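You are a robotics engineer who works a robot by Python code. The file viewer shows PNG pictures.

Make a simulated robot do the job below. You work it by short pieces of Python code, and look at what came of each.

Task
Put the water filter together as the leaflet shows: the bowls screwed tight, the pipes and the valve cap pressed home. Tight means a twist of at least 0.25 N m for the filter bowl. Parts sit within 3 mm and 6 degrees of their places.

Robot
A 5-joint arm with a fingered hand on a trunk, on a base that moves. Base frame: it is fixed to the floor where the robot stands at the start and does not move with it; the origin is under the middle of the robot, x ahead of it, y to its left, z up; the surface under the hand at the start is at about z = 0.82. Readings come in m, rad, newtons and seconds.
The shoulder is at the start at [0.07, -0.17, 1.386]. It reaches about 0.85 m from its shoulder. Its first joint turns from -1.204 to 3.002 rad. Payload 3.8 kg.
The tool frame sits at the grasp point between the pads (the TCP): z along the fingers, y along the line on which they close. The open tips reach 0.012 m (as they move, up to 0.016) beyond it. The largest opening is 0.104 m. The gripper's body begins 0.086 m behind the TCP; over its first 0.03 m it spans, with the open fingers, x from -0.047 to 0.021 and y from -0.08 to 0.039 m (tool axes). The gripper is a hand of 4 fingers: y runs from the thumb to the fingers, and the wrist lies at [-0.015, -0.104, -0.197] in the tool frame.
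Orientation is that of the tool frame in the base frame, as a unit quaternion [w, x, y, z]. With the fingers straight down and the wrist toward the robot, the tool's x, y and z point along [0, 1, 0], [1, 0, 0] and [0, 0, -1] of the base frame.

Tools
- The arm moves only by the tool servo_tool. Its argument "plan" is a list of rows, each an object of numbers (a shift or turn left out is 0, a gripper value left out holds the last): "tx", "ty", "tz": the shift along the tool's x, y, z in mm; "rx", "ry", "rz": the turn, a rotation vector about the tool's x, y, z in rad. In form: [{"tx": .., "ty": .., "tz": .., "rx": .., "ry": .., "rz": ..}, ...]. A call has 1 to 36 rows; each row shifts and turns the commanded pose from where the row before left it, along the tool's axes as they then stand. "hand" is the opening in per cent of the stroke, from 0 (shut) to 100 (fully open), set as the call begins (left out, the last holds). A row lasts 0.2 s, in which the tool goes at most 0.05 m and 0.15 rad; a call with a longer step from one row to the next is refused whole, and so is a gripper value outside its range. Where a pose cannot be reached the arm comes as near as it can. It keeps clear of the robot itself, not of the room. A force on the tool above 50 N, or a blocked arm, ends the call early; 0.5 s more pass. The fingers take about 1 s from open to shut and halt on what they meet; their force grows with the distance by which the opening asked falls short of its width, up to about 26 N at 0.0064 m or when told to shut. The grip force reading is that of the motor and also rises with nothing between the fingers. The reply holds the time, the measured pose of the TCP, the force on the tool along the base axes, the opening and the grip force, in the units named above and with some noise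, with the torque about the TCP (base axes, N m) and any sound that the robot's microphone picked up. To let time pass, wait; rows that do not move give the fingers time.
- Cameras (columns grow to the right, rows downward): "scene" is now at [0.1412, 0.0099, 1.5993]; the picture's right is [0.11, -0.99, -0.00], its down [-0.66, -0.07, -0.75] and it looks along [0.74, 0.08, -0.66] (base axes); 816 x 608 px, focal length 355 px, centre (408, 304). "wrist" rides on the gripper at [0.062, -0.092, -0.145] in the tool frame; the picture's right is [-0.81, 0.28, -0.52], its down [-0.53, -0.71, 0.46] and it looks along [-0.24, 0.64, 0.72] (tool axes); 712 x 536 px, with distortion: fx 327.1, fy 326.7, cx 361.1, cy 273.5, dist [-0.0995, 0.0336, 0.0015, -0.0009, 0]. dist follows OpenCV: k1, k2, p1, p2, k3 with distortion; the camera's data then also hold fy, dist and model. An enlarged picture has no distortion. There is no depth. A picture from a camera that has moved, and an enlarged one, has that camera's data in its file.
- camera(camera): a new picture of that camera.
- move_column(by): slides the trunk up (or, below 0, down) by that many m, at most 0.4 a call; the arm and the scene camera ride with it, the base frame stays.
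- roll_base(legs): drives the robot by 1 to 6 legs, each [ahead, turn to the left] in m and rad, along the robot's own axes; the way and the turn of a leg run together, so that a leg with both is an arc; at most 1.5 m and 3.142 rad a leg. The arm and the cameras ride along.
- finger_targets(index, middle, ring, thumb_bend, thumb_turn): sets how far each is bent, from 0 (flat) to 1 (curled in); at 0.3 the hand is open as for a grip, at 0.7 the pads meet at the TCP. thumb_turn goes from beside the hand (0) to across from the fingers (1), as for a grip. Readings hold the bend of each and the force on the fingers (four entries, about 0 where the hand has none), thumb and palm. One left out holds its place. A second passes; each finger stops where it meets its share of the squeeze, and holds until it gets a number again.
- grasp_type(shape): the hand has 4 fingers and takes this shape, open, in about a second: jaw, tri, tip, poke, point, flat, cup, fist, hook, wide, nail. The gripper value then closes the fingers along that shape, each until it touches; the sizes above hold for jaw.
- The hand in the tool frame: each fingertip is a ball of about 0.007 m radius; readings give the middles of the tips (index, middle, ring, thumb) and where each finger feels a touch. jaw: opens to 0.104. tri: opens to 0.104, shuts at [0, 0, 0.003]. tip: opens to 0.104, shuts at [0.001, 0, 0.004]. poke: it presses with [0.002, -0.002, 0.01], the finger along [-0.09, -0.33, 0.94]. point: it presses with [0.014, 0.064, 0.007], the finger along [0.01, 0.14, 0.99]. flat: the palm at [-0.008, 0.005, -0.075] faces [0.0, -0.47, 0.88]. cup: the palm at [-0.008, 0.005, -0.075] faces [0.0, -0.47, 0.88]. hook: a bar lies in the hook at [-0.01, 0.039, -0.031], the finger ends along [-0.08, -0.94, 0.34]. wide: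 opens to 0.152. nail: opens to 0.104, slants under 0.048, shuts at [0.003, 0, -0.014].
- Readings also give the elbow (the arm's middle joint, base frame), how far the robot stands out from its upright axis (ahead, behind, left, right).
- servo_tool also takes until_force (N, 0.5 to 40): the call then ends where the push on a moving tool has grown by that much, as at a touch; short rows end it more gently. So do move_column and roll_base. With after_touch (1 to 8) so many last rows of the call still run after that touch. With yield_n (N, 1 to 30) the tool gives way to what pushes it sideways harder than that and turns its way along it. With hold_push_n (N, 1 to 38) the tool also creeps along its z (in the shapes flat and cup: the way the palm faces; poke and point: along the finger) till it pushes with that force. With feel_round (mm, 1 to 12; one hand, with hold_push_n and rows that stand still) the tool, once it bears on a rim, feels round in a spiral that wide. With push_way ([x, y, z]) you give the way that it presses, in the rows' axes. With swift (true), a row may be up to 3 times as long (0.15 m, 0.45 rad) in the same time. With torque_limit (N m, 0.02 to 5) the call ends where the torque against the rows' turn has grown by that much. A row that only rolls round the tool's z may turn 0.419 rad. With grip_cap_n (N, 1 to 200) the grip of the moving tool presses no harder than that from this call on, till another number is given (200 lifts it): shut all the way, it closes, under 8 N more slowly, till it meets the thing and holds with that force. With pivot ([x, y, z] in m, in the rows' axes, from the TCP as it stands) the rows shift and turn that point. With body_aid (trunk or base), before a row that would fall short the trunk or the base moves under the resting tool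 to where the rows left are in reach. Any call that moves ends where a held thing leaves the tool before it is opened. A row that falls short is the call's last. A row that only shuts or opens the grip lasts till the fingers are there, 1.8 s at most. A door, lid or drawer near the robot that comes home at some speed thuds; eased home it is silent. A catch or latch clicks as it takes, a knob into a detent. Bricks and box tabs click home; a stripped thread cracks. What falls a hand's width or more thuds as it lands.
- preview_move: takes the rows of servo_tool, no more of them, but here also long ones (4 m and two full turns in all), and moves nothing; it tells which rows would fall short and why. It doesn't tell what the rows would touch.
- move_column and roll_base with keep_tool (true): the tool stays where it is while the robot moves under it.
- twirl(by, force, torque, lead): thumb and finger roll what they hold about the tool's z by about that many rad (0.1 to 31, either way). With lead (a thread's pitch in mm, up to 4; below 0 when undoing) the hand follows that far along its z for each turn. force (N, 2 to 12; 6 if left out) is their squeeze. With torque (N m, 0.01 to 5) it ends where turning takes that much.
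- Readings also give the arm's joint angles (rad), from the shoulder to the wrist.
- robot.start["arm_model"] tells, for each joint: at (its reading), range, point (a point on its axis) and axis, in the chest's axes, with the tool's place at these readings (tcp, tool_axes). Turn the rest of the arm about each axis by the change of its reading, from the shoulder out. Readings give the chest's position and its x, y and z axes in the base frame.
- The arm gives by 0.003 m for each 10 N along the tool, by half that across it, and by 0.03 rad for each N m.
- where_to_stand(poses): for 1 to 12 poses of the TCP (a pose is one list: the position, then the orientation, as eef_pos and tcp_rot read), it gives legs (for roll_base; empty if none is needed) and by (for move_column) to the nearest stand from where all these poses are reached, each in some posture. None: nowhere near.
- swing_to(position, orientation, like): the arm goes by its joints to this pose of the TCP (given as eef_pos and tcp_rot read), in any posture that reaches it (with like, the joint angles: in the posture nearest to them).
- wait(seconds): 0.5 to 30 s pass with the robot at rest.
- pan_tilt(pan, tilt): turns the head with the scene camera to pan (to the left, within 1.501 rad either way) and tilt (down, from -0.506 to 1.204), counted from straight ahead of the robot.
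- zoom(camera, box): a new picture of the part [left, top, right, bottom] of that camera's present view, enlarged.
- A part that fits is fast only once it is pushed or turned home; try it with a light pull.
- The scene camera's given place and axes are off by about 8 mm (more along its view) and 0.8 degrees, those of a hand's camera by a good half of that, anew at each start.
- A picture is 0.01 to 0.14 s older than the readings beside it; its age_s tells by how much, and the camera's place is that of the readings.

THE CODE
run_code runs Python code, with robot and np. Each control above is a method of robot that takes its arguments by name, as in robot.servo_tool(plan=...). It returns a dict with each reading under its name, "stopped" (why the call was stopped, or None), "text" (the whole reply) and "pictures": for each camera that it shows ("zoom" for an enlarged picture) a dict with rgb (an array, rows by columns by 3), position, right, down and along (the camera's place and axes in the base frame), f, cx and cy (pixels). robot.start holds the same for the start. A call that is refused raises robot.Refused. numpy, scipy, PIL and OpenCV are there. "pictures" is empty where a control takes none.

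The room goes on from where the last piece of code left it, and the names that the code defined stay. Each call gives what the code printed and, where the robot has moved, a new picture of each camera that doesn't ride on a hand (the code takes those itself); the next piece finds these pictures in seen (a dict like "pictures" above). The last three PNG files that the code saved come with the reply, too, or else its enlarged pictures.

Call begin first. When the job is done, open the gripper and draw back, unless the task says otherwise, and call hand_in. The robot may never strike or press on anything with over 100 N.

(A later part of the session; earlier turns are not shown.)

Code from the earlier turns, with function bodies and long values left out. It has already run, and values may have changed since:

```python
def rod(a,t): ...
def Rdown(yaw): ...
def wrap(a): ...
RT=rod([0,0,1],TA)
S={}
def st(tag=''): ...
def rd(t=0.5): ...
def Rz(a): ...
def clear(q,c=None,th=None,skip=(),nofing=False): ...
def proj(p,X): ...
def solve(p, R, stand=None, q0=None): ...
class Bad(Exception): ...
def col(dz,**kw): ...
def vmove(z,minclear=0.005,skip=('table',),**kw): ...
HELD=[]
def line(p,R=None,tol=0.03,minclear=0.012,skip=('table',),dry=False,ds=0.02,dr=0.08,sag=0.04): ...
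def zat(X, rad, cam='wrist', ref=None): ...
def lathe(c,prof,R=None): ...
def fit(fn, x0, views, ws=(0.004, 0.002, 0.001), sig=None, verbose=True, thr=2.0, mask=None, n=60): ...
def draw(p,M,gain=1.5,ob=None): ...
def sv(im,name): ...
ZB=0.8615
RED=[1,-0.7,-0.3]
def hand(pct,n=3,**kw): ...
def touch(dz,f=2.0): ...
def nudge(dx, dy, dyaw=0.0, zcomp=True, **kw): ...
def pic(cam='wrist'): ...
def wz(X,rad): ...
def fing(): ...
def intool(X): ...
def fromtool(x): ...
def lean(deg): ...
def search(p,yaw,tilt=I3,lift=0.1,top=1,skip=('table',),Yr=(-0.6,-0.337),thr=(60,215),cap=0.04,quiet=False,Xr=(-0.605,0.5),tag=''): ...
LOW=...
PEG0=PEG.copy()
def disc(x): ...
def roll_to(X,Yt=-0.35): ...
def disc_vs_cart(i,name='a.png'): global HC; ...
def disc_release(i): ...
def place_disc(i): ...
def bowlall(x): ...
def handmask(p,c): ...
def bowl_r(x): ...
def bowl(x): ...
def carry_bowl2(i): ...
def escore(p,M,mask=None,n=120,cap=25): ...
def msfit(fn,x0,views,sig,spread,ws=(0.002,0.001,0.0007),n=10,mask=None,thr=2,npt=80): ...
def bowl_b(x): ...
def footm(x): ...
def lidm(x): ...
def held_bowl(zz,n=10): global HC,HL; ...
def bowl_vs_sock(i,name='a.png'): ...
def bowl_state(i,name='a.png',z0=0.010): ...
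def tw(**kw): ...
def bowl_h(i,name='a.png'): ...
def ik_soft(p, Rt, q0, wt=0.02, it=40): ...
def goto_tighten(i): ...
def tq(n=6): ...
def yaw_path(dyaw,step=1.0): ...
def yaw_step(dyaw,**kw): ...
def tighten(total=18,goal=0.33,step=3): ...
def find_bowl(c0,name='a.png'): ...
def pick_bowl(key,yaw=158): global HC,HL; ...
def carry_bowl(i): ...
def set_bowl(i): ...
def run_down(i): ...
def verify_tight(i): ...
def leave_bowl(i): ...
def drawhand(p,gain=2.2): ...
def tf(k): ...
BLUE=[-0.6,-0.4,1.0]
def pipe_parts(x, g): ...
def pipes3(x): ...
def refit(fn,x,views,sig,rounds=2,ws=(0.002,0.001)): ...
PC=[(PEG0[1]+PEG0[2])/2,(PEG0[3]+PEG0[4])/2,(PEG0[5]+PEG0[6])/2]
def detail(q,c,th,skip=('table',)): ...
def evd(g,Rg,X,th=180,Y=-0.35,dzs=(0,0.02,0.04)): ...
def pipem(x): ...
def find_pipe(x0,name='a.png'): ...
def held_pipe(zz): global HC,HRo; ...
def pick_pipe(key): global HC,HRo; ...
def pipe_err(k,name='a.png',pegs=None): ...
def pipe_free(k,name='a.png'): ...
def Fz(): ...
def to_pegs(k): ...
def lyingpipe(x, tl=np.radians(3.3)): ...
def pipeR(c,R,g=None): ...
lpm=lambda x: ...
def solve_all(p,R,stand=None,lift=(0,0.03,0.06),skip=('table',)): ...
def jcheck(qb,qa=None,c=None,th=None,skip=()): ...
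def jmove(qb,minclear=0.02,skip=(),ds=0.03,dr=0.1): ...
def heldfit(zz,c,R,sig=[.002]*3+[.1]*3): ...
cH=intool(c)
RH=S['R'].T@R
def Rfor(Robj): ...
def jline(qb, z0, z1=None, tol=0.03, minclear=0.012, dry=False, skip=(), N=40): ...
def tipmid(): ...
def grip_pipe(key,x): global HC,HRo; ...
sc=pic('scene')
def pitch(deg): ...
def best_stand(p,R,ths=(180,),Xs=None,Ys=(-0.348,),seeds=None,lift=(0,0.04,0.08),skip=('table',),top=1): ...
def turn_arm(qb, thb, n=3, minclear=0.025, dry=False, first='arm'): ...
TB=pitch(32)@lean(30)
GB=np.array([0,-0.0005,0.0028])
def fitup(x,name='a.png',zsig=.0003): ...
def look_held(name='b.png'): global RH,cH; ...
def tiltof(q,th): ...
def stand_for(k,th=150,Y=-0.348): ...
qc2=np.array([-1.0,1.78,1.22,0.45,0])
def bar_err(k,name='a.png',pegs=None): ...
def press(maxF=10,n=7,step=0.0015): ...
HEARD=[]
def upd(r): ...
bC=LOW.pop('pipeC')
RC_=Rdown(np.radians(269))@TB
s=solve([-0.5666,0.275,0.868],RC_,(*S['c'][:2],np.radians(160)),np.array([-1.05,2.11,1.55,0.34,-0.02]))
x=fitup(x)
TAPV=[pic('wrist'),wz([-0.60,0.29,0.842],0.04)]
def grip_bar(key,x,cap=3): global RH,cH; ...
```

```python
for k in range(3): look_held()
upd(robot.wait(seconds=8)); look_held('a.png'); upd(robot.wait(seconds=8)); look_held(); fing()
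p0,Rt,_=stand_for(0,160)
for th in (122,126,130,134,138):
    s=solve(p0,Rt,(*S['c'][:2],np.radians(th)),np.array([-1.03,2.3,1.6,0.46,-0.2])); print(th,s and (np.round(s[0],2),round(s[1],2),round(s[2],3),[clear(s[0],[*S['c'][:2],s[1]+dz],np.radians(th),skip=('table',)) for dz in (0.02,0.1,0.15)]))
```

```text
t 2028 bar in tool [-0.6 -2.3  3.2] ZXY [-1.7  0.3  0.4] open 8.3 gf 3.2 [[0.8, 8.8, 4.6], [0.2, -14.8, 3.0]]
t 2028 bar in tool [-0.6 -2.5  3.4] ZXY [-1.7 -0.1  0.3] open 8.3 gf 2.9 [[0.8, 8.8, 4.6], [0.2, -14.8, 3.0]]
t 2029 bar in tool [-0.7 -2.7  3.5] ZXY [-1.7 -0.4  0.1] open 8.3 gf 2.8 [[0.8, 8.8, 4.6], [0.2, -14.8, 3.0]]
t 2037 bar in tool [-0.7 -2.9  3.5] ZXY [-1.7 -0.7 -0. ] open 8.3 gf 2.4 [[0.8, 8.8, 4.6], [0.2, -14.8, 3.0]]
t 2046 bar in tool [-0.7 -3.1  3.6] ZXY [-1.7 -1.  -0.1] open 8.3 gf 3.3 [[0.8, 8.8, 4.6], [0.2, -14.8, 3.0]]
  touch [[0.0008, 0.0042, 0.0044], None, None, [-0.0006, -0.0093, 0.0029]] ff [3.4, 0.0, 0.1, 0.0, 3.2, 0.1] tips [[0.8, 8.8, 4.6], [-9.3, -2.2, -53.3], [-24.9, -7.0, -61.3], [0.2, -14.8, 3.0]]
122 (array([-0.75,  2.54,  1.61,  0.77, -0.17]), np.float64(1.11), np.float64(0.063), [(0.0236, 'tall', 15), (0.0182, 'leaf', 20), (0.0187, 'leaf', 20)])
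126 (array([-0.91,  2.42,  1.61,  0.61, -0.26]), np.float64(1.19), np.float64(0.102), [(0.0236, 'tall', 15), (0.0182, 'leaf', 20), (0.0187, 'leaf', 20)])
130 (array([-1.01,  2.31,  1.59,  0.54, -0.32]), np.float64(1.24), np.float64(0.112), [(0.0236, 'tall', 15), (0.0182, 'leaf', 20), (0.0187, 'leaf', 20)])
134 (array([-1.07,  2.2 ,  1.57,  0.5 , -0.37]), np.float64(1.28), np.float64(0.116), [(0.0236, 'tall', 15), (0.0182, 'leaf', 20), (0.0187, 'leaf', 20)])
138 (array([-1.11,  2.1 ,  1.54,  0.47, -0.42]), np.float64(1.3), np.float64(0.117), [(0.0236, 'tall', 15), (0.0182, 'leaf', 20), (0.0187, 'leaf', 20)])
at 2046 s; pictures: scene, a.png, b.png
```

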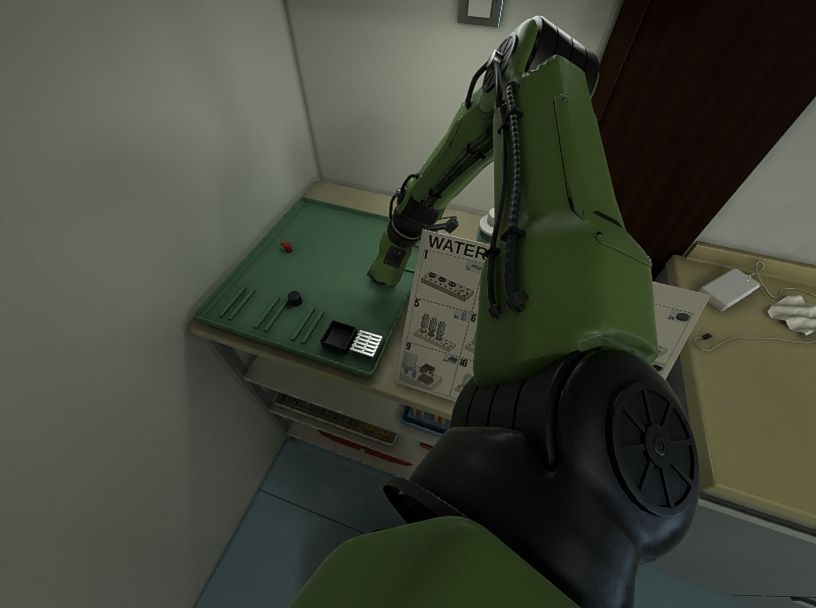

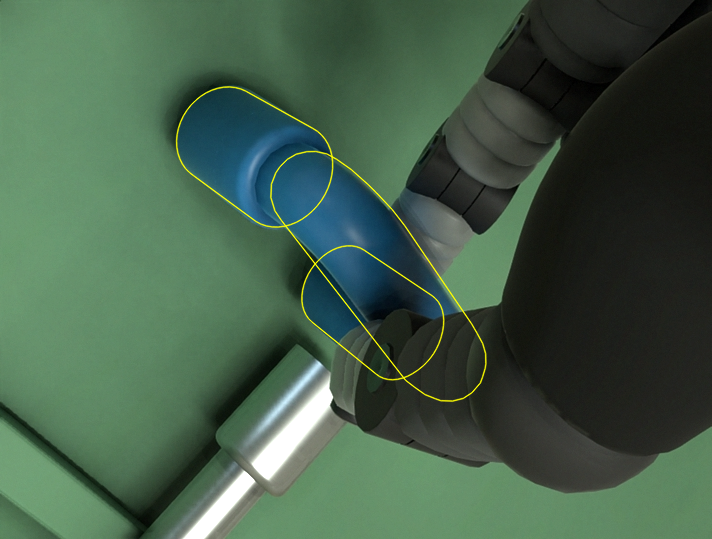

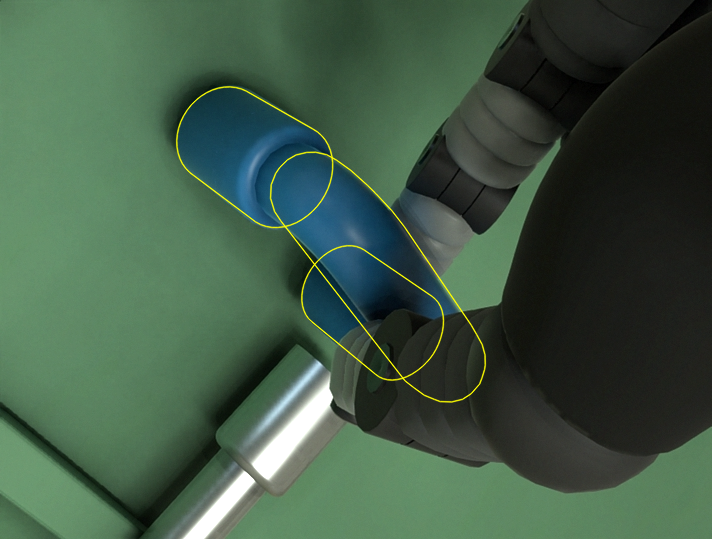

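```python
for k in range(4): look_held()
p0,Rt,_=stand_for(0,160)
vmove(1.0,minclear=0.008); col(1.478-S['c'][2]); st()
s=solve(p0+[0,0.012,0],Rt,(*S['c'][:2],np.radians(130)),np.array([-1.01,2.31,1.59,0.54,-0.32])); print(s); print(turn_arm(s[0],130,n=3,dry=True))
print(turn_arm(s[0],130,n=3)); rd(); st()
print(line((p0[0]+0.001,p0[1]+0.006,1.12),Rt)); st()
vmove(1.02,minclear=0.008,until_force=3); vmove(0.95,minclear=0.008,until_force=3); rd(); st()
e,ey=bar_err(0,pegs=[0,1,2])
```

```text
t 2046 bar in tool [-0.6 -3.3  3.7] ZXY [-1.8 -1.2 -0.2] open 8.3 gf 3.1 [[0.8, 8.8, 4.6], [0.2, -14.8, 3.0]]
t 2047 bar in tool [-0.6 -3.4  3.7] ZXY [-1.8 -1.5 -0.2] open 8.3 gf 3.0 [[0.8, 8.8, 4.6], [0.2, -14.8, 3.0]]
t 2047 bar in tool [-0.6 -3.5  3.7] ZXY [-1.8 -1.6 -0.2] open 8.3 gf 2.6 [[0.8, 8.8, 4.6], [0.2, -14.8, 3.0]]
t 2048 bar in tool [-0.5 -3.6  3.7] ZXY [-1.9 -1.7 -0.2] open 8.3 gf 3.4 [[0.8, 8.8, 4.6], [0.2, -14.8, 3.0]]
Traceback (most recent call last):
  File "code186", line 3, in <module>
    vmove(1.0,minclear=0.008); col(1.478-S['c'][2]); st()
    ~~~~~^^^^^^^^^^^^^^^^^^^^
  File "code22", line 55, in vmove
    if w[0]<minclear: raise Bad('clearance %s'%(w,))
                      ^^^^^^^^^^^^^^^^^^^^^^^^^^^^^^
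Bad: clearance (0.0054, 'low', 43)
at 2048 s; pictures: scene, b.png
```

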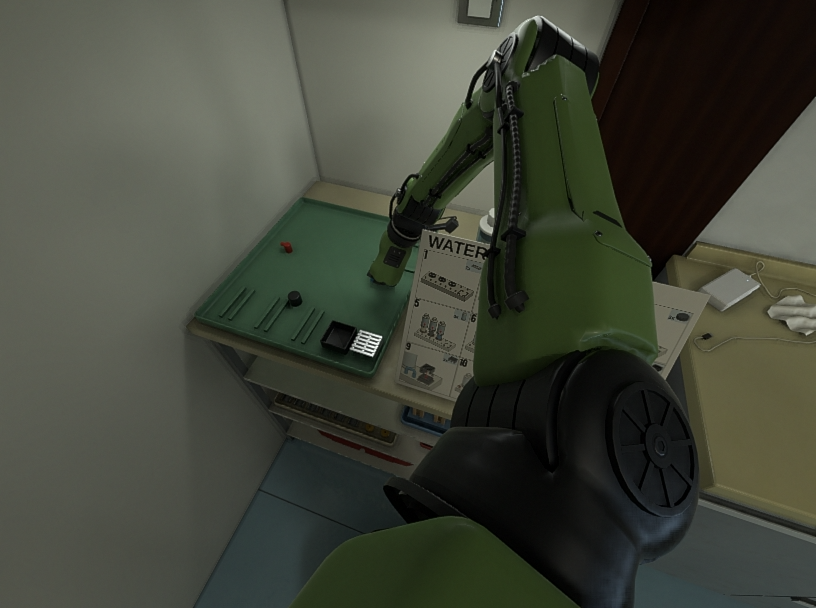

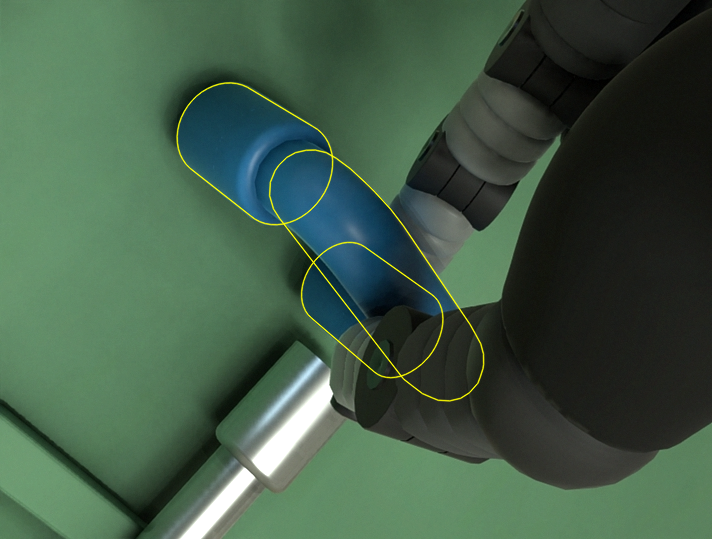

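```python
col(0.03); vmove(1.0,minclear=0.008); col(1.478-S['c'][2]); st()
s=solve(p0+[0,0.012,0],Rt,(*S['c'][:2],np.radians(130)),np.array([-1.01,2.31,1.59,0.54,-0.32])); print(s); print(turn_arm(s[0],130,n=3,dry=True))
print(turn_arm(s[0],130,n=3)); rd(); st()
print(line((p0[0]+0.001,p0[1]+0.006,1.12),Rt)); st()
vmove(1.02,minclear=0.008,until_force=3); vmove(0.95,minclear=0.008,until_force=3); rd(); st()
e,ey=bar_err(0,pegs=[0,1,2])
```

```text
p [-566.8  253.9 1104.9] yaw -91.1 tilt 42.3 F [-0.9, -0.2, -0.5] T [-0.01, 0.01, -0.02] open 0.0083 gf 3.3 | chest [-0.267 -0.352  1.477] th 160.3 q [-1.04  2.14  1.53  0.37  0.01] 
(array([-0.9972,  2.317 ,  1.5535,  0.5719, -0.3204]), np.float64(1.2327193580093987), np.float64(0.10947059799844937))
((0.0508, 'leaf', 3), array([[-0.578,  0.242,  1.112],
       [-0.469,  0.287,  1.112],
       [-0.493,  0.269,  1.126],
       [-0.38 ,  0.299,  1.126],
       [-0.405,  0.283,  1.139],
       [-0.291,  0.297,  1.139],
       [-0.304,  0.291,  1.146]]))
(0.0508, 'leaf', 3)
 p [-305.6  288.4 1147.6] yaw -89.7 tilt 43.6 F [0.07, 0.06, -0.38] T [-0.02, -0.02, 0.03] open 0.0083 gf 3.5 | chest [-0.267 -0.353  1.481] th 130.0 q [-1.    2.32  1.56  0.57 -0.32] 
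(0.0645, 'shelf', 29)
 p [-302.8  285.5 1121.1] yaw -89.9 tilt 43.9 F [-0.2, 0.6, -1.1] T [0.03, 0.02, 0.02] open 0.0083 gf 3.1 | chest [-0.268 -0.352  1.456] th 130.0 q [-1.    2.31  1.58  0.54 -0.33] 
 p [-302.8  284.5  949.7] yaw -89.9 tilt 43.9 F [0.19, -0.06, 0.12] T [0.01, -0.03, 0.0] open 0.0083 gf 3.1 | chest [-0.268 -0.352  1.286] th 130.0 q [-1.    2.31  1.58  0.55 -0.33] 
t 2075 bar in tool [-0.5 -3.7  3.6] ZXY [-0.4  0.3  0.5] open 8.3 gf 2.8 [[0.8, 8.8, 4.6], [0.2, -14.8, 3.0]]
fit [-0.32  1.59  0.  ] n 36 med 0.13 mm inl 0.94
err mm [-0.9722 -4.6188] yaw -0.18017706704324998 above peg top mm 33.1
at 2075 s; pictures: scene, b.png, a.png
```

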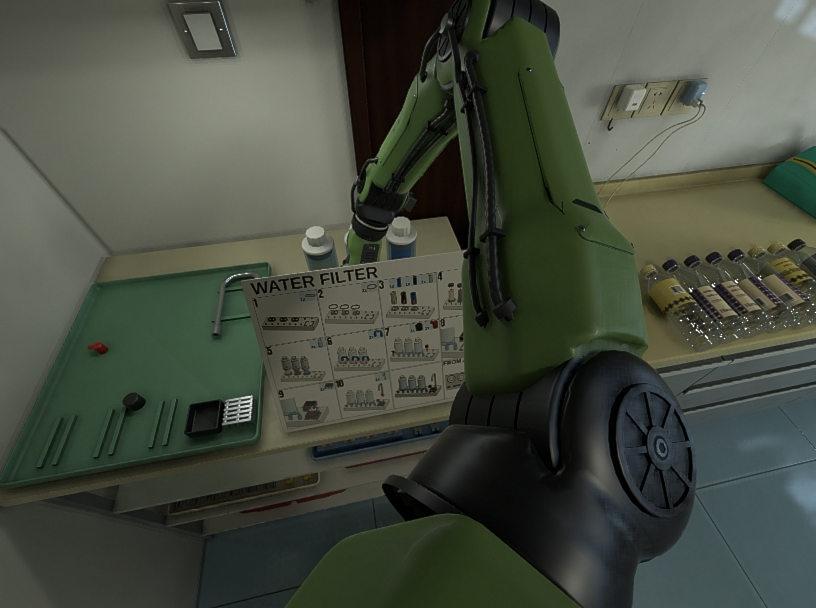

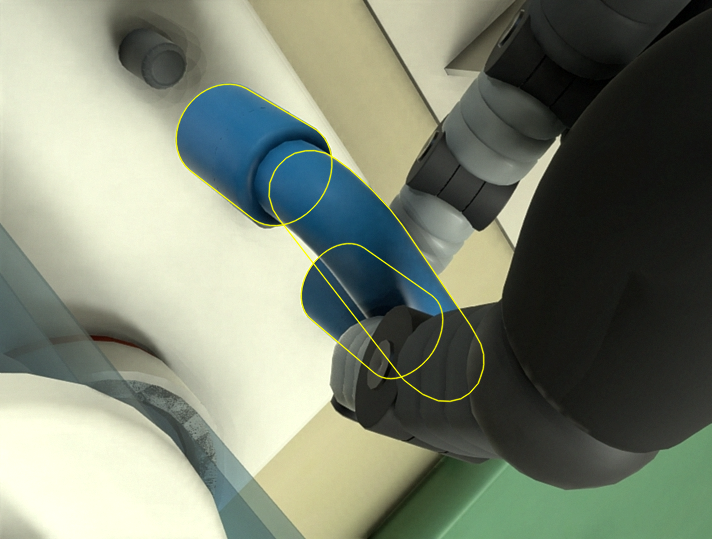

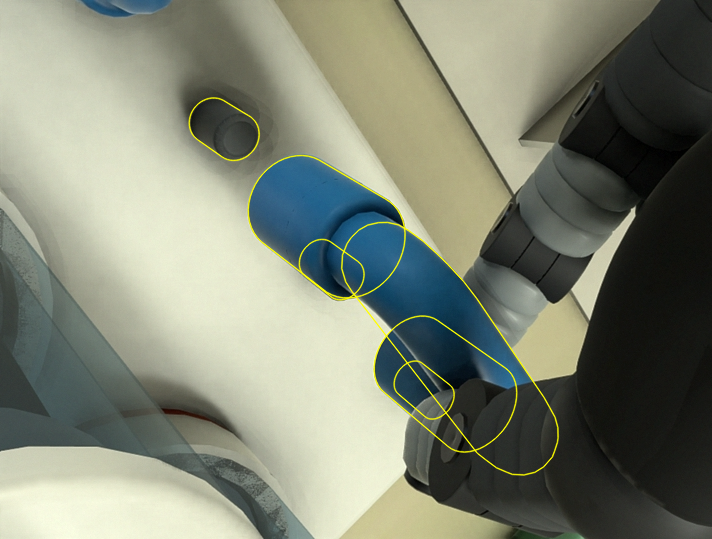

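```python
nudge(*e,dyaw=ey); vmove(S['p'][2]-0.024,minclear=0.005,until_force=2.5); st()
e,ey=bar_err(0,pegs=[1,2])
if np.linalg.norm(e)>0.0006 or abs(ey)>0.015:
    nudge(*e,dyaw=ey); e,ey=bar_err(0,pegs=[1,2])
if np.linalg.norm(e)<0.0012:
    for k in range(2):
        h=fromtool(cH)[2]-ZB+0.0008
        r=touch(h,2.5); print(r['stopped']); rd(); st(); c,R=look_held('c.png'); print('underside above base mm',(c[2]-ZB)*1000)
        if c[2]-ZB<0.001 or Fz()>1.2: break
print(HEARD)
```

```text
p [-303.7  280.9  926.5] yaw -90.2 tilt 43.5 F [0.0, 0.1, -1.0] T [-0.04, 0.01, -0.03] open 0.0083 gf 3.0 | chest [-0.267 -0.352  1.264] th 130.0 q [-1.    2.31  1.59  0.53 -0.32] 
t 2080 bar in tool [-0.5 -3.7  3.6] ZXY [-1.   0.1 -0.1] open 8.3 gf 2.8 [[0.8, 8.8, 4.6], [0.2, -14.8, 3.0]]
fit [0.54 2.33 0.  ] n 27 med 0.30 mm inl 0.67
err mm [ 0.2549 -0.1454] yaw 0.48598370265531954 above peg top mm 10.0
the force on the tool changed by as much as was asked; the commanded pose is now the measured one
 p [-302.5  280.4  911.5] yaw -90.3 tilt 43.5 F [0.26, 0.05, -0.36] T [-0.03, -0.02, -0.04] open 0.0085 gf 3.1 | chest [-0.268 -0.353  1.251] th 130.0 q [-1.    2.31  1.59  0.53 -0.32] 
t 2082 bar in tool [-0.6 -3.8  3.5] ZXY [-0.8 -1.1  1.7] open 8.5 gf 3.4 [[1.1, 7.8, 4.5], [0.4, -16.2, 3.3]]
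underside above base mm 9.76594567680622
None
 p [-303.7  280.7  900.6] yaw -90.2 tilt 43.5 F [0.03, -0.04, -0.48] T [0.0, -0.02, 0.02] open 0.0085 gf 3.8 | chest [-0.268 -0.351  1.239] th 130.0 q [-1.    2.31  1.59  0.53 -0.32] 
t 2084 bar in tool [-0.6 -3.9  3.5] ZXY [-0.9 -1.3  1.7] open 8.5 gf 2.4 [[1.1, 7.8, 4.5], [0.4, -16.2, 3.3]]
underside above base mm -1.1687321342824797
[]
at 2085 s; pictures: scene, b.png, a.png, c.png
```

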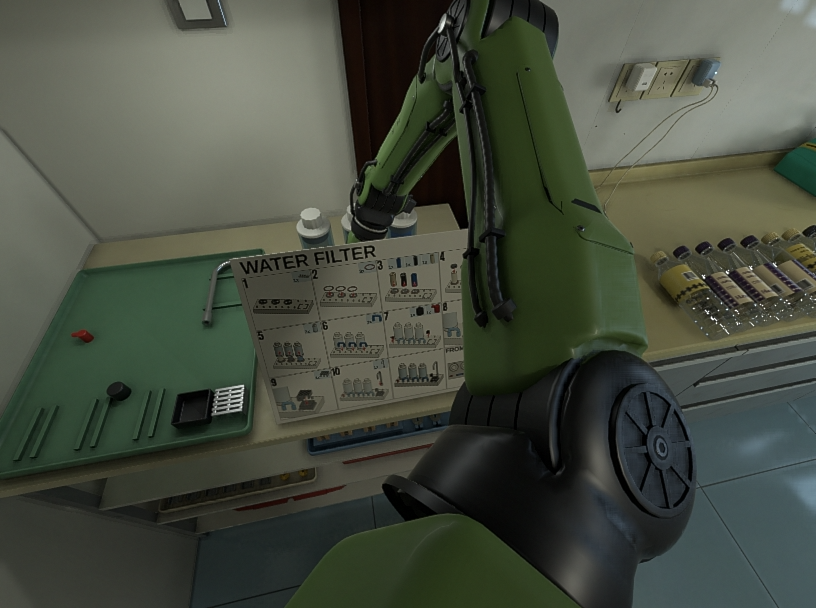

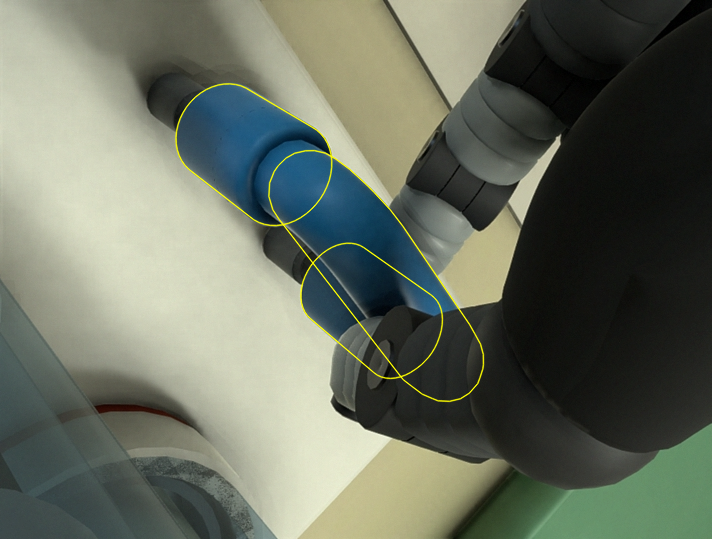

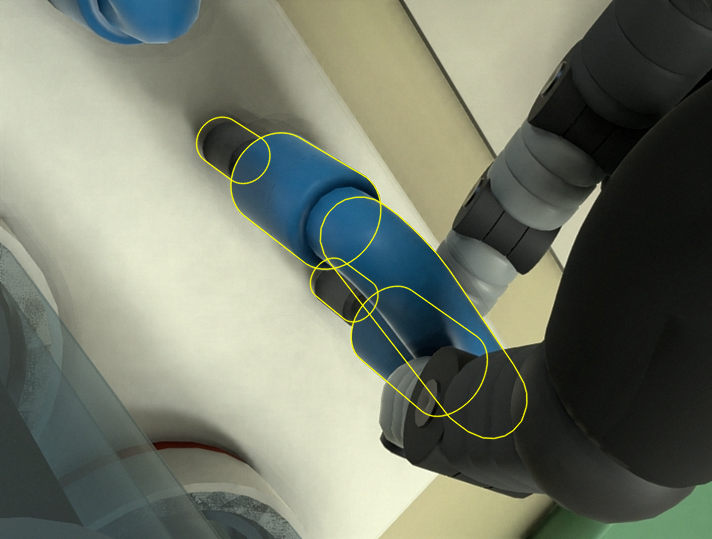

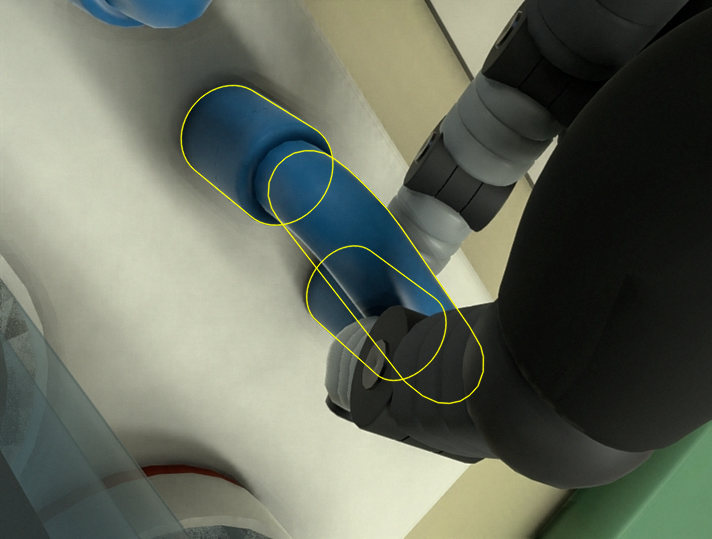

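```python
def press(maxF=8,n=5,step=0.0012,n0=None):
    n0=len(HEARD) if n0 is None else n0
    for k in range(n):
        if len(HEARD)>n0 or Fz()>maxF: break
        col(-step); rd(); st()
    return HEARD[n0:]
def pulltest(n=7,F=-2.5,step=0.001):
    for k in range(n):
        col(step); rd(); st()
        if Fz()<F: return True
    return False
n0=len(HEARD); hand(0,4,grip_cap_n=8); rd(); st()
h=press(n0=n0); print(h); fing()
if h: print(pulltest()); x=fitup(np.array([PC[0][0]+0.0005,PC[0][1]+0.002,ZB-0.001,-0.01,0,0]),zsig=.002); fing()
```

```text
p [-303.6  280.5  900.5] yaw -90.2 tilt 43.5 F [0.33, -0.09, 0.22] T [0.02, 0.0, 0.01] open 0.0066 gf 8.1 | chest [-0.268 -0.351  1.239] th 130.0 q [-1.    2.31  1.59  0.53 -0.32] 
   >> heard : snap
 p [-304.5  280.2  898.6] yaw -90.2 tilt 43.6 F [2.07, 0.53, -0.17] T [-0.01, 0.03, 0.01] open 0.0062 gf 7.9 | chest [-0.268 -0.351  1.239] th 130.0 q [-1.    2.31  1.6   0.52 -0.32] 
[(2086.6, 'snap')]
  touch [[0.0012, 0.0026, 0.003], None, None, [-0.0012, -0.0103, 0.0037]] ff [7.1, 0.0, 0.1, 0.0, 7.7, 0.0] tips [[1.1, 7.8, 4.5], [-8.8, -3.4, -57.9], [-25.2, -3.7, -64.0], [-0.6, -15.3, 3.0]]
 p [-304.3  280.3  899.2] yaw -90.1 tilt 43.4 F [2.31, 1.18, -2.15] T [0.04, 0.03, 0.0] open 0.0055 gf 7.7 | chest [-0.268 -0.351  1.239] th 130.0 q [-1.    2.31  1.59  0.53 -0.32] 
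 p [-303.4  280.6  900.9] yaw -90.0 tilt 43.4 F [3.69, 1.17, -4.58] T [0.03, 0.0, 0.02] open 0.0047 gf 7.8 | chest [-0.268 -0.351  1.243] th 130.0 q [-1.    2.31  1.59  0.53 -0.32] 
True
fit [-306.06  285.38  860.65  -10.09    0.     -0.  ] n 71 med 0.05 mm inl 0.96
  touch [[0.0007, 0.0042, 0.0044], None, None, [-0.0001, -0.0079, 0.0037]] ff [8.1, 0.0, 0.1, 0.0, 6.5, 0.1] tips [[0.8, 9.2, 4.9], [-8.8, -2.4, -58.5], [-25.2, -3.7, -64.0], [-0.6, -13.4, 2.8]]
at 2090 s; pictures: scene, a.png
```

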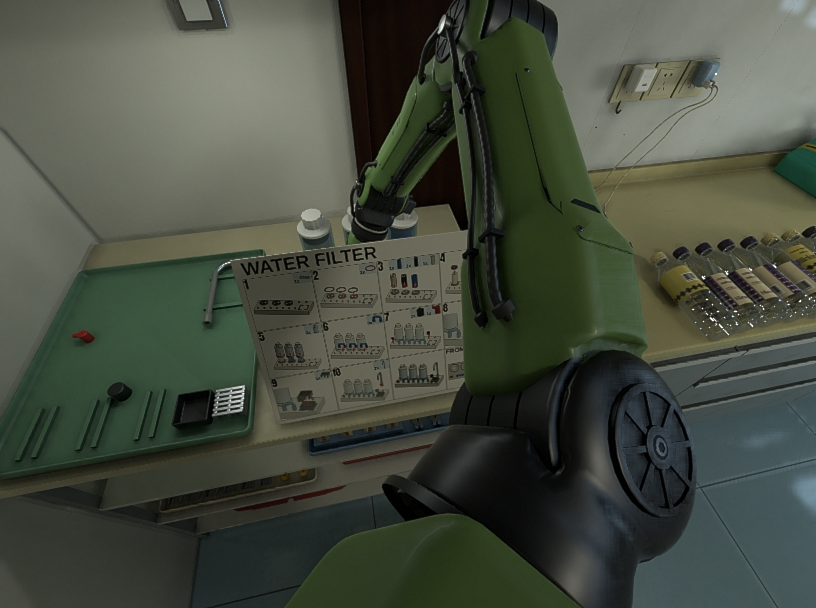

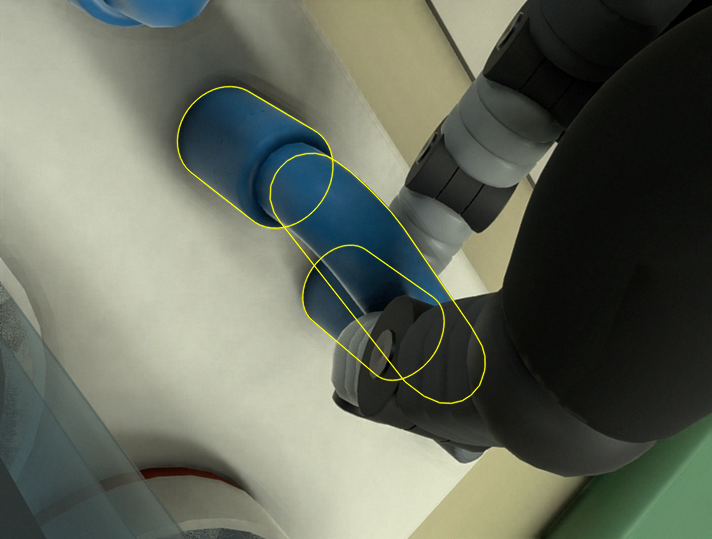

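```python
col(-0.001); hand(33,6); rd(); HELD[:]=[]; vmove(0.935,minclear=0.004,until_force=2.5); st(); nudge(0,0.005); vmove(1.02,minclear=0.008,until_force=3); col(1.478-S['c'][2]); st()
LOW['pC']=([PC[0][0]-0.0315,0.274,0.8],[PC[0][0]+0.0315,0.294,0.908])
w=pic('wrist'); sv(np.clip(w['rgb']*1.5,0,255).astype(np.uint8),'c.png')
hand(38,5); PV=np.array([*PEG0[7],0.878])
for ln in (0,-12):
  for yaw in (90,105,120,135,150):
    search(PV,yaw,lean(ln),lift=0.12,tag='valve lean %d'%ln,thr=(100,215))
print()
for ln in (0,15,30,40):
  for yaw in (225,240,255):
    search([*PEG0[0],0.876],yaw,lean(ln),lift=0.12,tag='elbow lean %d'%ln,thr=(100,215))
```

```text
p [-303.   281.7  935.8] yaw -90.2 tilt 43.6 F [0.4, -0.3, -0.1] T [0.02, -0.01, -0.01] open 0.0347 gf 0.1 | chest [-0.267 -0.353  1.274] th 130.0 q [-1.    2.31  1.59  0.53 -0.32] 
 p [-303.7  284.3 1140.4] yaw -90.3 tilt 43.6 F [-0.4, -0.4, -0.5] T [0.02, 0.01, -0.01] open 0.0347 gf 0.1 | chest [-0.267 -0.351  1.477] th 130.0 q [-1.    2.31  1.58  0.55 -0.32] 
valve lean 0 90 arm=0.019 hand=(0.015, 'tall', 18) X=-0.344 Y=-0.34 cz=1.35 th=145 sv=0.068 q=[-1.08  1.42  1.14 -0.09  2.25]
valve lean 0 105 arm=0.031 hand=(0.017, 'tall', 17) X=-0.237 Y=-0.337 cz=1.3 th=135 sv=0.087 q=[-1.08  1.83  1.44 -0.19  2.27]
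valve lean 0 120 arm=0.041 hand=(0.014, 'tall', 16) X=-0.091 Y=-0.351 cz=1.21 th=130 sv=0.108 q=[-1.03  2.31  1.5  -0.07  2.45]
valve lean 0 135 arm=0.066 hand=(0.007, 'tall', 16) X=-0.032 Y=-0.339 cz=1.22 th=140 sv=0.108 q=[-0.96  2.08  1.5   0.01  2.15]
valve lean 0 150 arm=0.066 hand=(-0.001, 'tall', 3) X=-0.102 Y=-0.341 cz=1.35 th=160 sv=0.111 q=[-0.91  1.34  1.02  0.44  1.48]
valve lean -12 90 arm=0.021 hand=(0.028, 'tall', 12) X=-0.187 Y=-0.338 cz=1.22 th=120 sv=0.095 q=[-1.08  2.37  1.56 -0.22  2.92]
valve lean -12 105 arm=0.043 hand=(0.034, 'tall', 0) X=-0.08 Y=-0.343 cz=1.2 th=130 sv=0.109 q=[-0.99  2.27  1.56 -0.13  2.75]
valve lean -12 120 arm=0.049 hand=(0.027, 'tall', 0) X=-0.183 Y=-0.338 cz=1.31 th=145 sv=0.109 q=[-0.9   1.5   1.2   0.27  1.97]
valve lean -12 135 arm=0.065 hand=(0.02, 'tall', 1) X=-0.07 Y=-0.343 cz=1.35 th=165 sv=0.111 q=[-0.86  1.25  0.9   0.5   1.79]
valve lean -12 150 arm=0.082 hand=(0.011, 'tall', 3) X=-0.073 Y=-0.34 cz=1.28 th=155 sv=0.103 q=[-0.91  1.54  1.02  0.66  1.74]

elbow lean 0 225 arm=0.019 hand=(-0.04, 'tall', 25) X=-0.232 Y=-0.338 cz=1.25 th=160 sv=0.105 q=[-1.08  1.85  1.14  1.03  0.86]
elbow lean 0 240 arm=0.017 hand=(-0.041, 'tall', 25) X=-0.294 Y=-0.337 cz=1.18 th=145 sv=0.092 q=[-1.08  2.19  1.14  1.26  0.7 ]
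elbow lean 0 255 arm=0.018 hand=(-0.033, 'tall', 25) X=-0.252 Y=-0.341 cz=1.13 th=145 sv=0.071 q=[-1.08  2.35  1.02  1.47  0.59]
elbow lean 15 225 arm=0.015 hand=(-0.008, 'tall', 25) X=-0.31 Y=-0.339 cz=1.3 th=155 sv=0.115 q=[-1.04  1.66  1.26  0.83  0.5 ]
elbow lean 15 240 arm=0.015 hand=(-0.022, 'tall', 25) X=-0.284 Y=-0.339 cz=1.27 th=155 sv=0.11 q=[-1.08  1.81  1.2   1.01  0.39]
elbow lean 15 255 arm=0.017 hand=(-0.038, 'tall', 25) X=-0.234 Y=-0.338 cz=1.22 th=155 sv=0.1 q=[-1.08  1.99  1.14  1.19  0.33]
elbow lean 30 225 arm=0.016 hand=(-0.01, 'low', 14) X=-0.233 Y=-0.339 cz=1.34 th=165 sv=0.122 q=[-0.9   1.35  1.26  0.65  0.24]
elbow lean 30 240 arm=-0.002 hand=(-0.016, 'tall', 26) X=-0.235 Y=-0.338 cz=1.29 th=160 sv=0.117 q=[-0.94  1.58  1.26  0.86  0.18]
elbow lean 30 255 arm=-0.003 hand=(-0.024, 'tall', 26) X=-0.301 Y=-0.338 cz=1.26 th=155 sv=0.11 q=[-1.05  1.71  1.14  1.16 -0.02]
elbow lean 40 225 arm=0.01 hand=(-0.015, 'low', 14) X=-0.083 Y=-0.338 cz=1.26 th=165 sv=0.12 q=[-0.7   1.51  1.5   0.34  0.35]
elbow lean 40 240 arm=-0.002 hand=(-0.012, 'tall', 25) X=-0.211 Y=-0.338 cz=1.31 th=165 sv=0.122 q=[-0.86  1.36  1.2   0.85 -0.01]
elbow lean 40 255 arm=-0.02 hand=(-0.042, 'tall', 26) X=-0.228 Y=-0.337 cz=1.28 th=165 sv=0.114 q=[-0.94  1.48  1.08  1.14 -0.12]
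at 2107 s; pictures: scene, c.png
```

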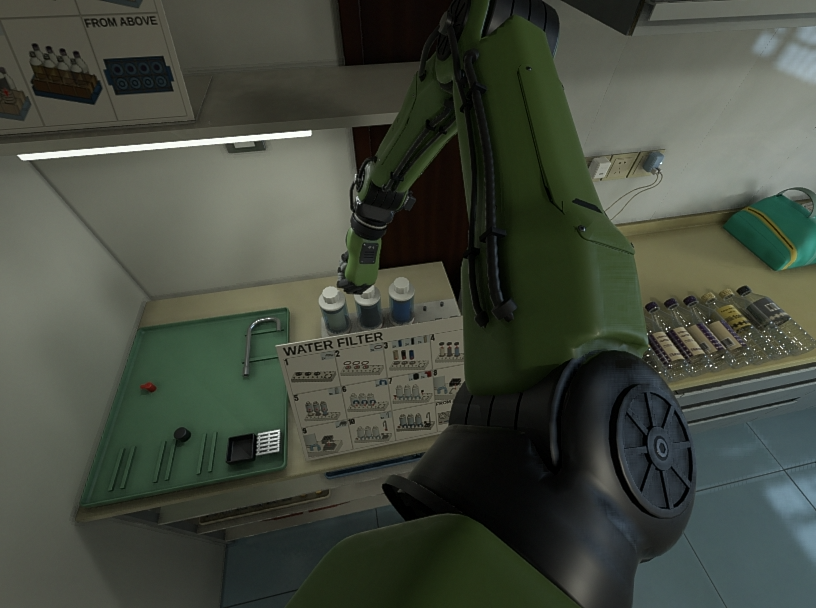

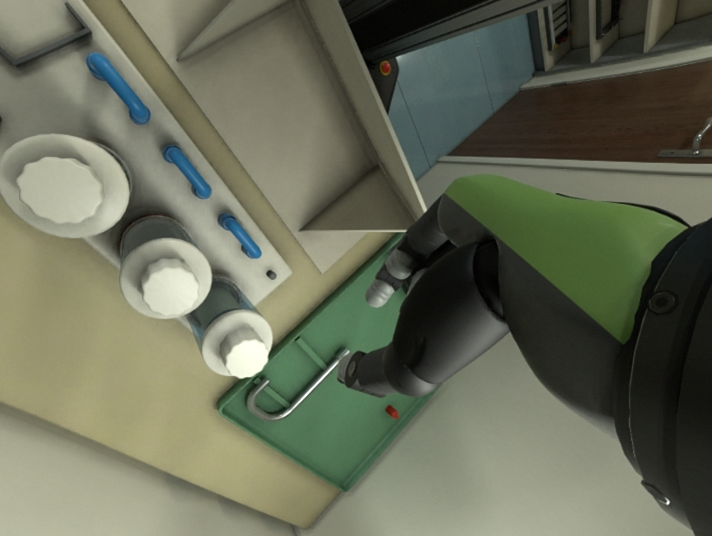

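```python
SD=[np.array([-0.86,1.25,0.9,0.5,1.79]),np.array([-0.92,1.5,1.5,0,1.8])]
bcap=LOW.pop('cap')
for ln in (-12,-18,-24):
    for yaw in (140,148,156):
        print(ln,yaw,best_stand(PV,Rdown(np.radians(yaw))@lean(ln),seeds=SD,lift=(0,0.05,0.1,0.13)))
    print('  pick',[best_stand([-0.735,0.141,0.843],Rdown(np.radians(yaw))@lean(ln),seeds=SD,lift=(0,0.05,0.1)) for yaw in (160,180)])
LOW['cap']=bcap
print(turn_arm(qc2,180,n=4,dry=True))
```

```text
-12 140 [(np.float64(0.0354), (0.0172, 'tall', 1), np.float64(0.082), -0.348, 180, np.float64(1.35), np.float64(0.107), array([-0.84,  1.22,  0.78,  0.51,  1.89]))]
-12 148 [(np.float64(0.0298), (0.0123, 'tall', 3), np.float64(0.082), -0.348, 180, np.float64(1.33), np.float64(0.1), array([-0.86,  1.25,  0.72,  0.67,  1.82]))]
-12 156 [(np.float64(0.024), (0.0073, 'tall', 3), np.float64(0.082), -0.348, 180, np.float64(1.31), np.float64(0.092), array([-0.88,  1.29,  0.65,  0.82,  1.75]))]
  pick [[(np.float64(0.0384), (0.0377, 'leaf', 32), np.float64(-0.24), -0.348, 180, np.float64(1.19), np.float64(0.109), array([-0.92,  1.99,  1.58, -0.06,  2.39]))], [(np.float64(0.0401), (0.0614, 'leaf', 32), np.float64(-0.48), -0.348, 180, np.float64(1.35), np.float64(0.126), array([-0.97,  1.27,  1.49,  0.26,  1.39]))]]
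-18 140 [(np.float64(0.0356), (0.018, 'tall', 0), np.float64(0.082), -0.348, 180, np.float64(1.33), np.float64(0.101), array([-0.81,  1.22,  0.68,  0.68,  1.94]))]
-18 148 [(np.float64(0.0315), (0.0147, 'tall', 0), np.float64(0.082), -0.348, 180, np.float64(1.3), np.float64(0.093), array([-0.83,  1.26,  0.61,  0.84,  1.89]))]
-18 156 [(np.float64(0.0267), (0.011, 'tall', 1), np.float64(0.122), -0.348, 180, np.float64(1.26), np.float64(0.082), array([-0.86,  1.38,  0.61,  0.95,  1.9 ]))]
  pick [[(np.float64(0.0379), (0.0216, 'leaf', 33), np.float64(-0.36), -0.348, 180, np.float64(1.28), np.float64(0.104), array([-0.87,  1.49,  1.62, -0.02,  1.95]))], [(np.float64(0.0403), (0.0684, 'leaf', 32), np.float64(-0.52), -0.348, 180, np.float64(1.36), np.float64(0.128), array([-1.  ,  1.21,  1.38,  0.45,  1.39]))]]
-24 140 [(np.float64(0.0348), (0.0177, 'tall', 0), np.float64(0.122), -0.348, 180, np.float64(1.3), np.float64(0.096), array([-0.79,  1.28,  0.66,  0.77,  2.06]))]
-24 148 [(np.float64(0.0303), (0.0143, 'tall', 0), np.float64(0.122), -0.348, 180, np.float64(1.26), np.float64(0.085), array([-0.81,  1.34,  0.58,  0.95,  2.02]))]
-24 156 [(np.float64(0.0257), (0.0113, 'tall', 0), np.float64(0.122), -0.348, 180, np.float64(1.22), np.float64(0.069), array([-0.83,  1.4 ,  0.48,  1.14,  1.98]))]
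  pick [[(np.float64(0.039), (0.0204, 'leaf', 33), np.float64(-0.44), -0.348, 180, np.float64(1.34), np.float64(0.115), array([-0.86,  1.21,  1.47,  0.21,  1.74]))], [(np.float64(0.0404), (0.0653, 'leaf', 33), np.float64(-0.52), -0.348, 180, np.float64(1.34), np.float64(0.129), array([-1.  ,  1.24,  1.32,  0.6 ,  1.48]))]]
((0.0448, 'shelf', 30), array([[-0.279,  0.307,  1.14 ],
       [-0.422,  0.289,  1.14 ],
       [-0.374,  0.336,  1.132],
       [-0.521,  0.296,  1.132],
       [-0.471,  0.347,  1.12 ],
       [-0.617,  0.286,  1.12 ],
       [-0.565,  0.34 ,  1.104],
       [-0.708,  0.259,  1.104],
       [-0.683,  0.289,  1.095]]))
at 2107 s; pictures: none, as the robot has not moved
```

```python
turn_arm(qc2,180,n=4); st()
TV=lean(-12)
print(line((S['c'][0]-0.33,0.26,1.02),Rdown(np.pi))); roll_to(-0.49); rd(); st()
print(line((-0.815,0.30,0.93),Rdown(np.pi))); rd(); st()
EV=[wz([-0.838,0.283,0.84],0.03)]; sv(np.clip(EV[0]['rgb']*1.6,0,255).astype(np.uint8),'a.png')
print(line((-0.83,0.315,0.88),Rdown(np.radians(205)))); rd(); st()
EV.append(wz([-0.838,0.283,0.84],0.03)); sv(np.clip(EV[1]['rgb']*1.6,0,255).astype(np.uint8),'b.png')
sc=pic('scene'); EV.append(zat([-0.838,0.283,0.84],0.04,'scene',sc)); sv(np.clip(EV[2]['rgb']*1.6,0,255).astype(np.uint8),'c.png')
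```

```text
p [-685.   286.4 1092. ] yaw -98.5 tilt 48.7 F [0.2, -0.2, -0.2] T [0.01, 0.02, 0.0] open 0.0376 gf 0.0 | chest [-0.268 -0.35   1.476] th -179.7 q [-1.    1.78  1.22  0.45 -0.01] 
(0.0805, 'leaf', 28)
 p [-809.7  265.8 1019.6] yaw 179.3 tilt 0.1 F [-0.02, 0.23, 0.12] T [0.04, 0.0, -0.01] open 0.0377 gf 0.1 | chest [-0.484 -0.349  1.461] th 179.5 q [-0.93  1.52  1.24  0.33  1.52] 
(0.0685, 'low', 0)
 p [-815.2  299.8  930.1] yaw 179.8 tilt 0.2 F [0.11, -0.46, 0.05] T [0.0, -0.01, 0.01] open 0.0377 gf 0.1 | chest [-0.486 -0.35   1.344] th 179.5 q [-0.93  1.57  1.1   0.48  1.56] 
(0.021, 'low', 0)
 p [-829.6  316.1  880.6] yaw -155.4 tilt 0.0 F [0.1, 0.38, 0.07] T [0.02, 0.02, -0.03] open 0.0377 gf 0.0 | chest [-0.486 -0.35   1.203] th 179.5 q [-0.93  1.71  0.81  1.02  1.36] 
Traceback (most recent call last):
  File "code192", line 8, in <module>
    sc=pic('scene'); EV.append(zat([-0.838,0.283,0.84],0.04,'scene',sc)); sv(np.clip(EV[2]['rgb']*1.6,0,255).astype(np.uint8),'c.png')
  File "code40", line 7, in pic
    p=robot.camera(camera=cam)['pictures'][cam]; return wpose(p) if cam=='wrist' else TC(p,cam)
                                                                                      ~~^^^^^^^
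  File "code20", line 2, in TC
    def TC(p,cam='scene'): return corr(T(p),CX[cam])
                                       ~^^^
TypeError: 'numpy.ndarray' object is not callable
at 2142 s; pictures: scene, a.png, b.png
```

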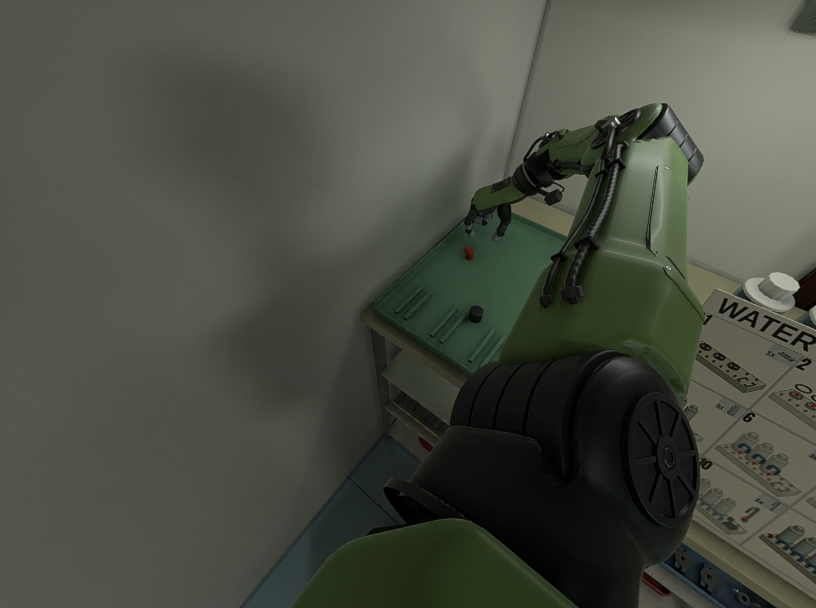

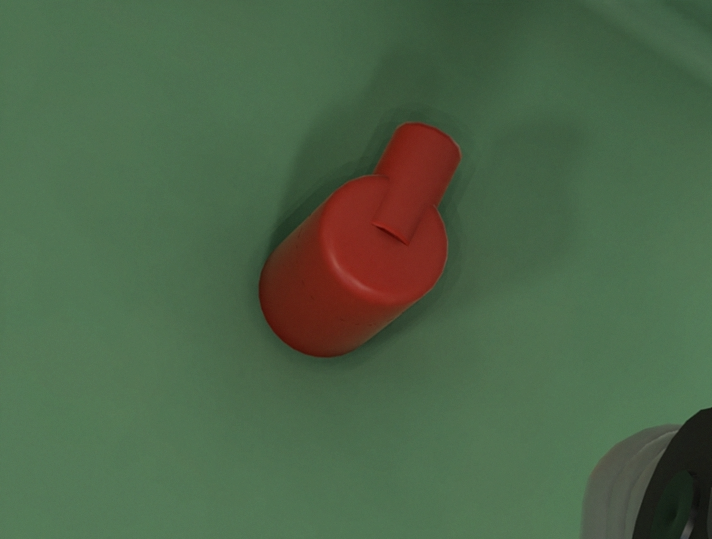

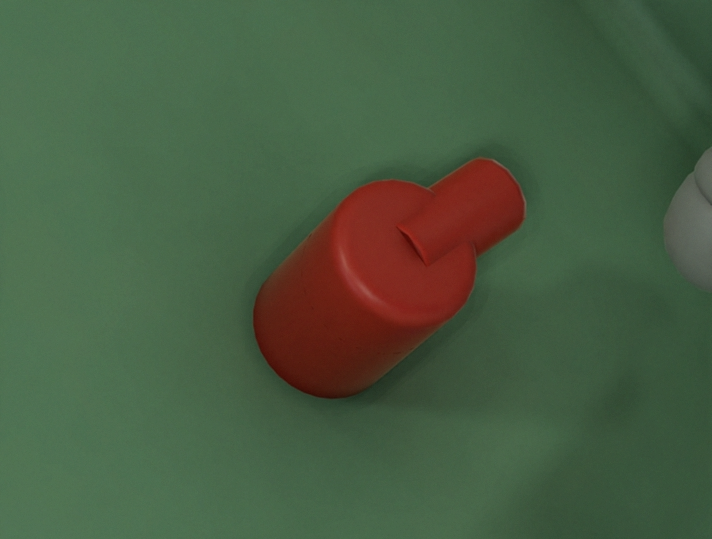

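```python
import linecache,re,ast
defs={}
for fn in sorted([k for k in linecache.cache if re.fullmatch(r'code\d+',k)],key=lambda s:int(s[4:])):
    src=''.join(linecache.cache[fn][2])
    try: tr=ast.parse(src)
    except Exception: continue
    for nd in tr.body:
        if isinstance(nd,ast.FunctionDef): defs[nd.name]=(fn,ast.get_source_segment(src,nd))
bad_=[n for n in defs if not callable(globals().get(n))]; print(len(defs),bad_)
for n in bad_: print(defs[n][0],defs[n][1][:400])
```

```text
200 ['T']
code14 def T(p):
    q=dict(p); q['position']=w2t(p['position'])
    for k in ('right','down','along'): q[k]=RT.T@np.array(p[k])
    return q
at 2142 s; pictures: none, as the robot has not moved
```

```python
exec(defs['T'][1]); sc=pic('scene'); print(proj(sc,np.array([[-0.838,0.283,0.84]])), RT.shape)
print(RED,BLUE)
def elbowR(c,R,g):
    rb,hb,rsp,hs,L=g
    M=[(lathe(c,[(rb,0),(rb,hb-0.001),(rb-0.001,hb)],R),-1,RED)]
    Rs=R@rod([0,1,0],np.pi/2)   # local z -> local +x
    M.append((lathe(c+R@[0,0,hs],[(rsp,0.006),(rsp,L)],Rs),-1,RED)); return M
em=lambda x:elbowR(np.array([x[0],x[1],0.8265]),Rz(x[2]),x[3:8])
for zz_ in EV[:2]:
    xe=fit(em,[-0.836,0.283,np.pi,0.0085,0.024,0.0047,0.0205,0.019],[zz_],sig=[.005,.005,.1,.001,.002,.001,.002,.003],ws=(0.003,0.002,0.001,0.0006),mask=handmask if False else None)
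xe=fit(em,xe,EV[:2],sig=[.005,.005,.1,.001,.002,.001,.002,.003],ws=(0.002,0.001,0.0006)); print(np.degrees(xe[2]))
sv(draw(EV[0],em(xe),1.6),'a.png'); sv(draw(EV[1],em(xe),1.6),'b.png')
```

```text
[[469.9167 254.1364]] (3, 3)
[1, -0.7, -0.3] [-0.6, -0.4, 1.0]
fit [-837.74  282.33 3119.3     8.69   24.16    4.8    20.11   17.34] n 94 med 0.09 mm inl 1.00
fit [-837.34  285.31 3121.54    8.74   24.13    4.79   19.97   17.54] n 92 med 0.13 mm inl 0.99
fit [-837.55  285.3  3116.96    8.8    23.95    4.89   19.74   17.26] n 104 med 0.06 mm inl 0.99
178.58871186231224
at 2142 s; pictures: a.png, b.png
```

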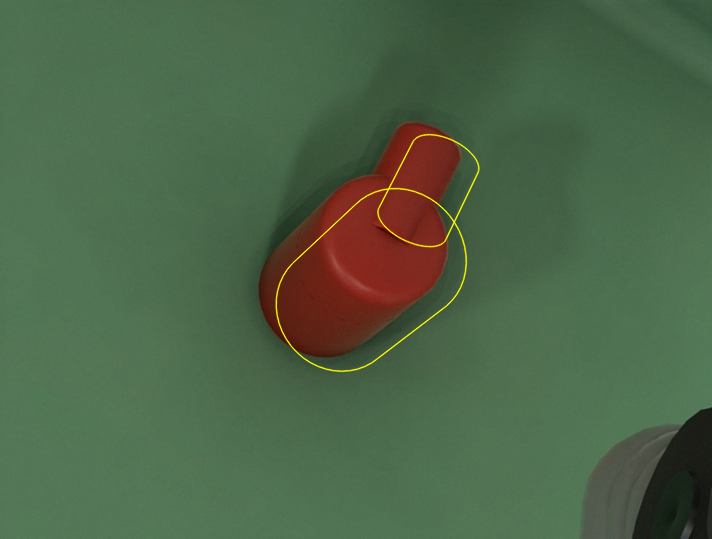

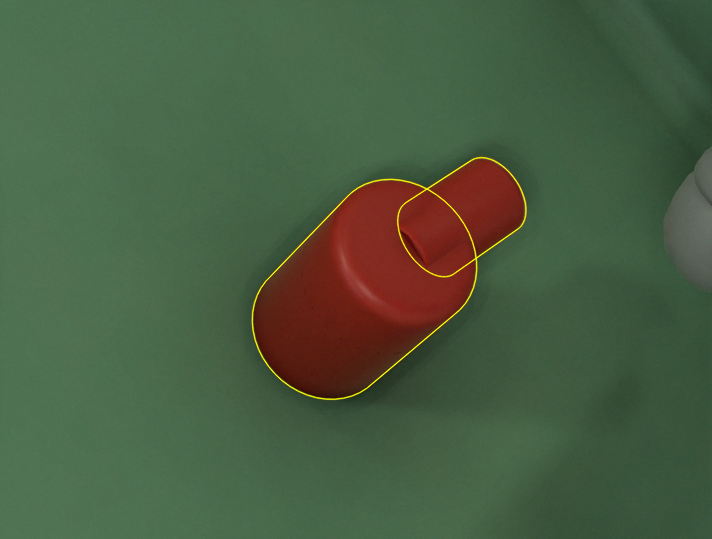

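```python
EG=np.array([0.00875,0.024,0.00485,0.0199,0.0174]); EL=np.array([-0.8376,0.284,np.radians(178.7)])
vmove(0.93); RV=Rdown(np.radians(178))@TV
print(line((-0.735,0.141,0.93),RV)); vmove(0.885,until_force=3); rd(); st()
def capR(c,R,g): return [(lathe(c,[(g[0],0),(g[0],g[1]-0.0012),(g[0]-0.0012,g[1])],R),1)]
cm=lambda x:capR(np.array([x[0],x[1],0.8265]),np.eye(3),x[2:4])
zz=wz([-0.735,0.141,0.84],0.035); xc=fit(cm,[-0.735,0.141,0.013,0.024],[zz],sig=[.008,.008,.002,.003],ws=(0.005,0.003,0.0015,0.0008),mask=handmask); sv(draw(zz,cm(xc),2.2),'a.png')
```

```text
(0.0634, 'wall', 20)
 p [-736.3  141.4  886.1] yaw 178.2 tilt 11.7 F [-0.28, -0.2, 0.31] T [-0.01, 0.01, -0.02] open 0.0377 gf 0.0 | chest [-0.486 -0.348  1.401] th 179.5 q [-0.96  1.25  1.49  0.23  1.39] 
fit [-736.6   141.19   13.8    24.72] n 33 med 0.09 mm inl 0.97
at 2163 s; pictures: scene, a.png
```

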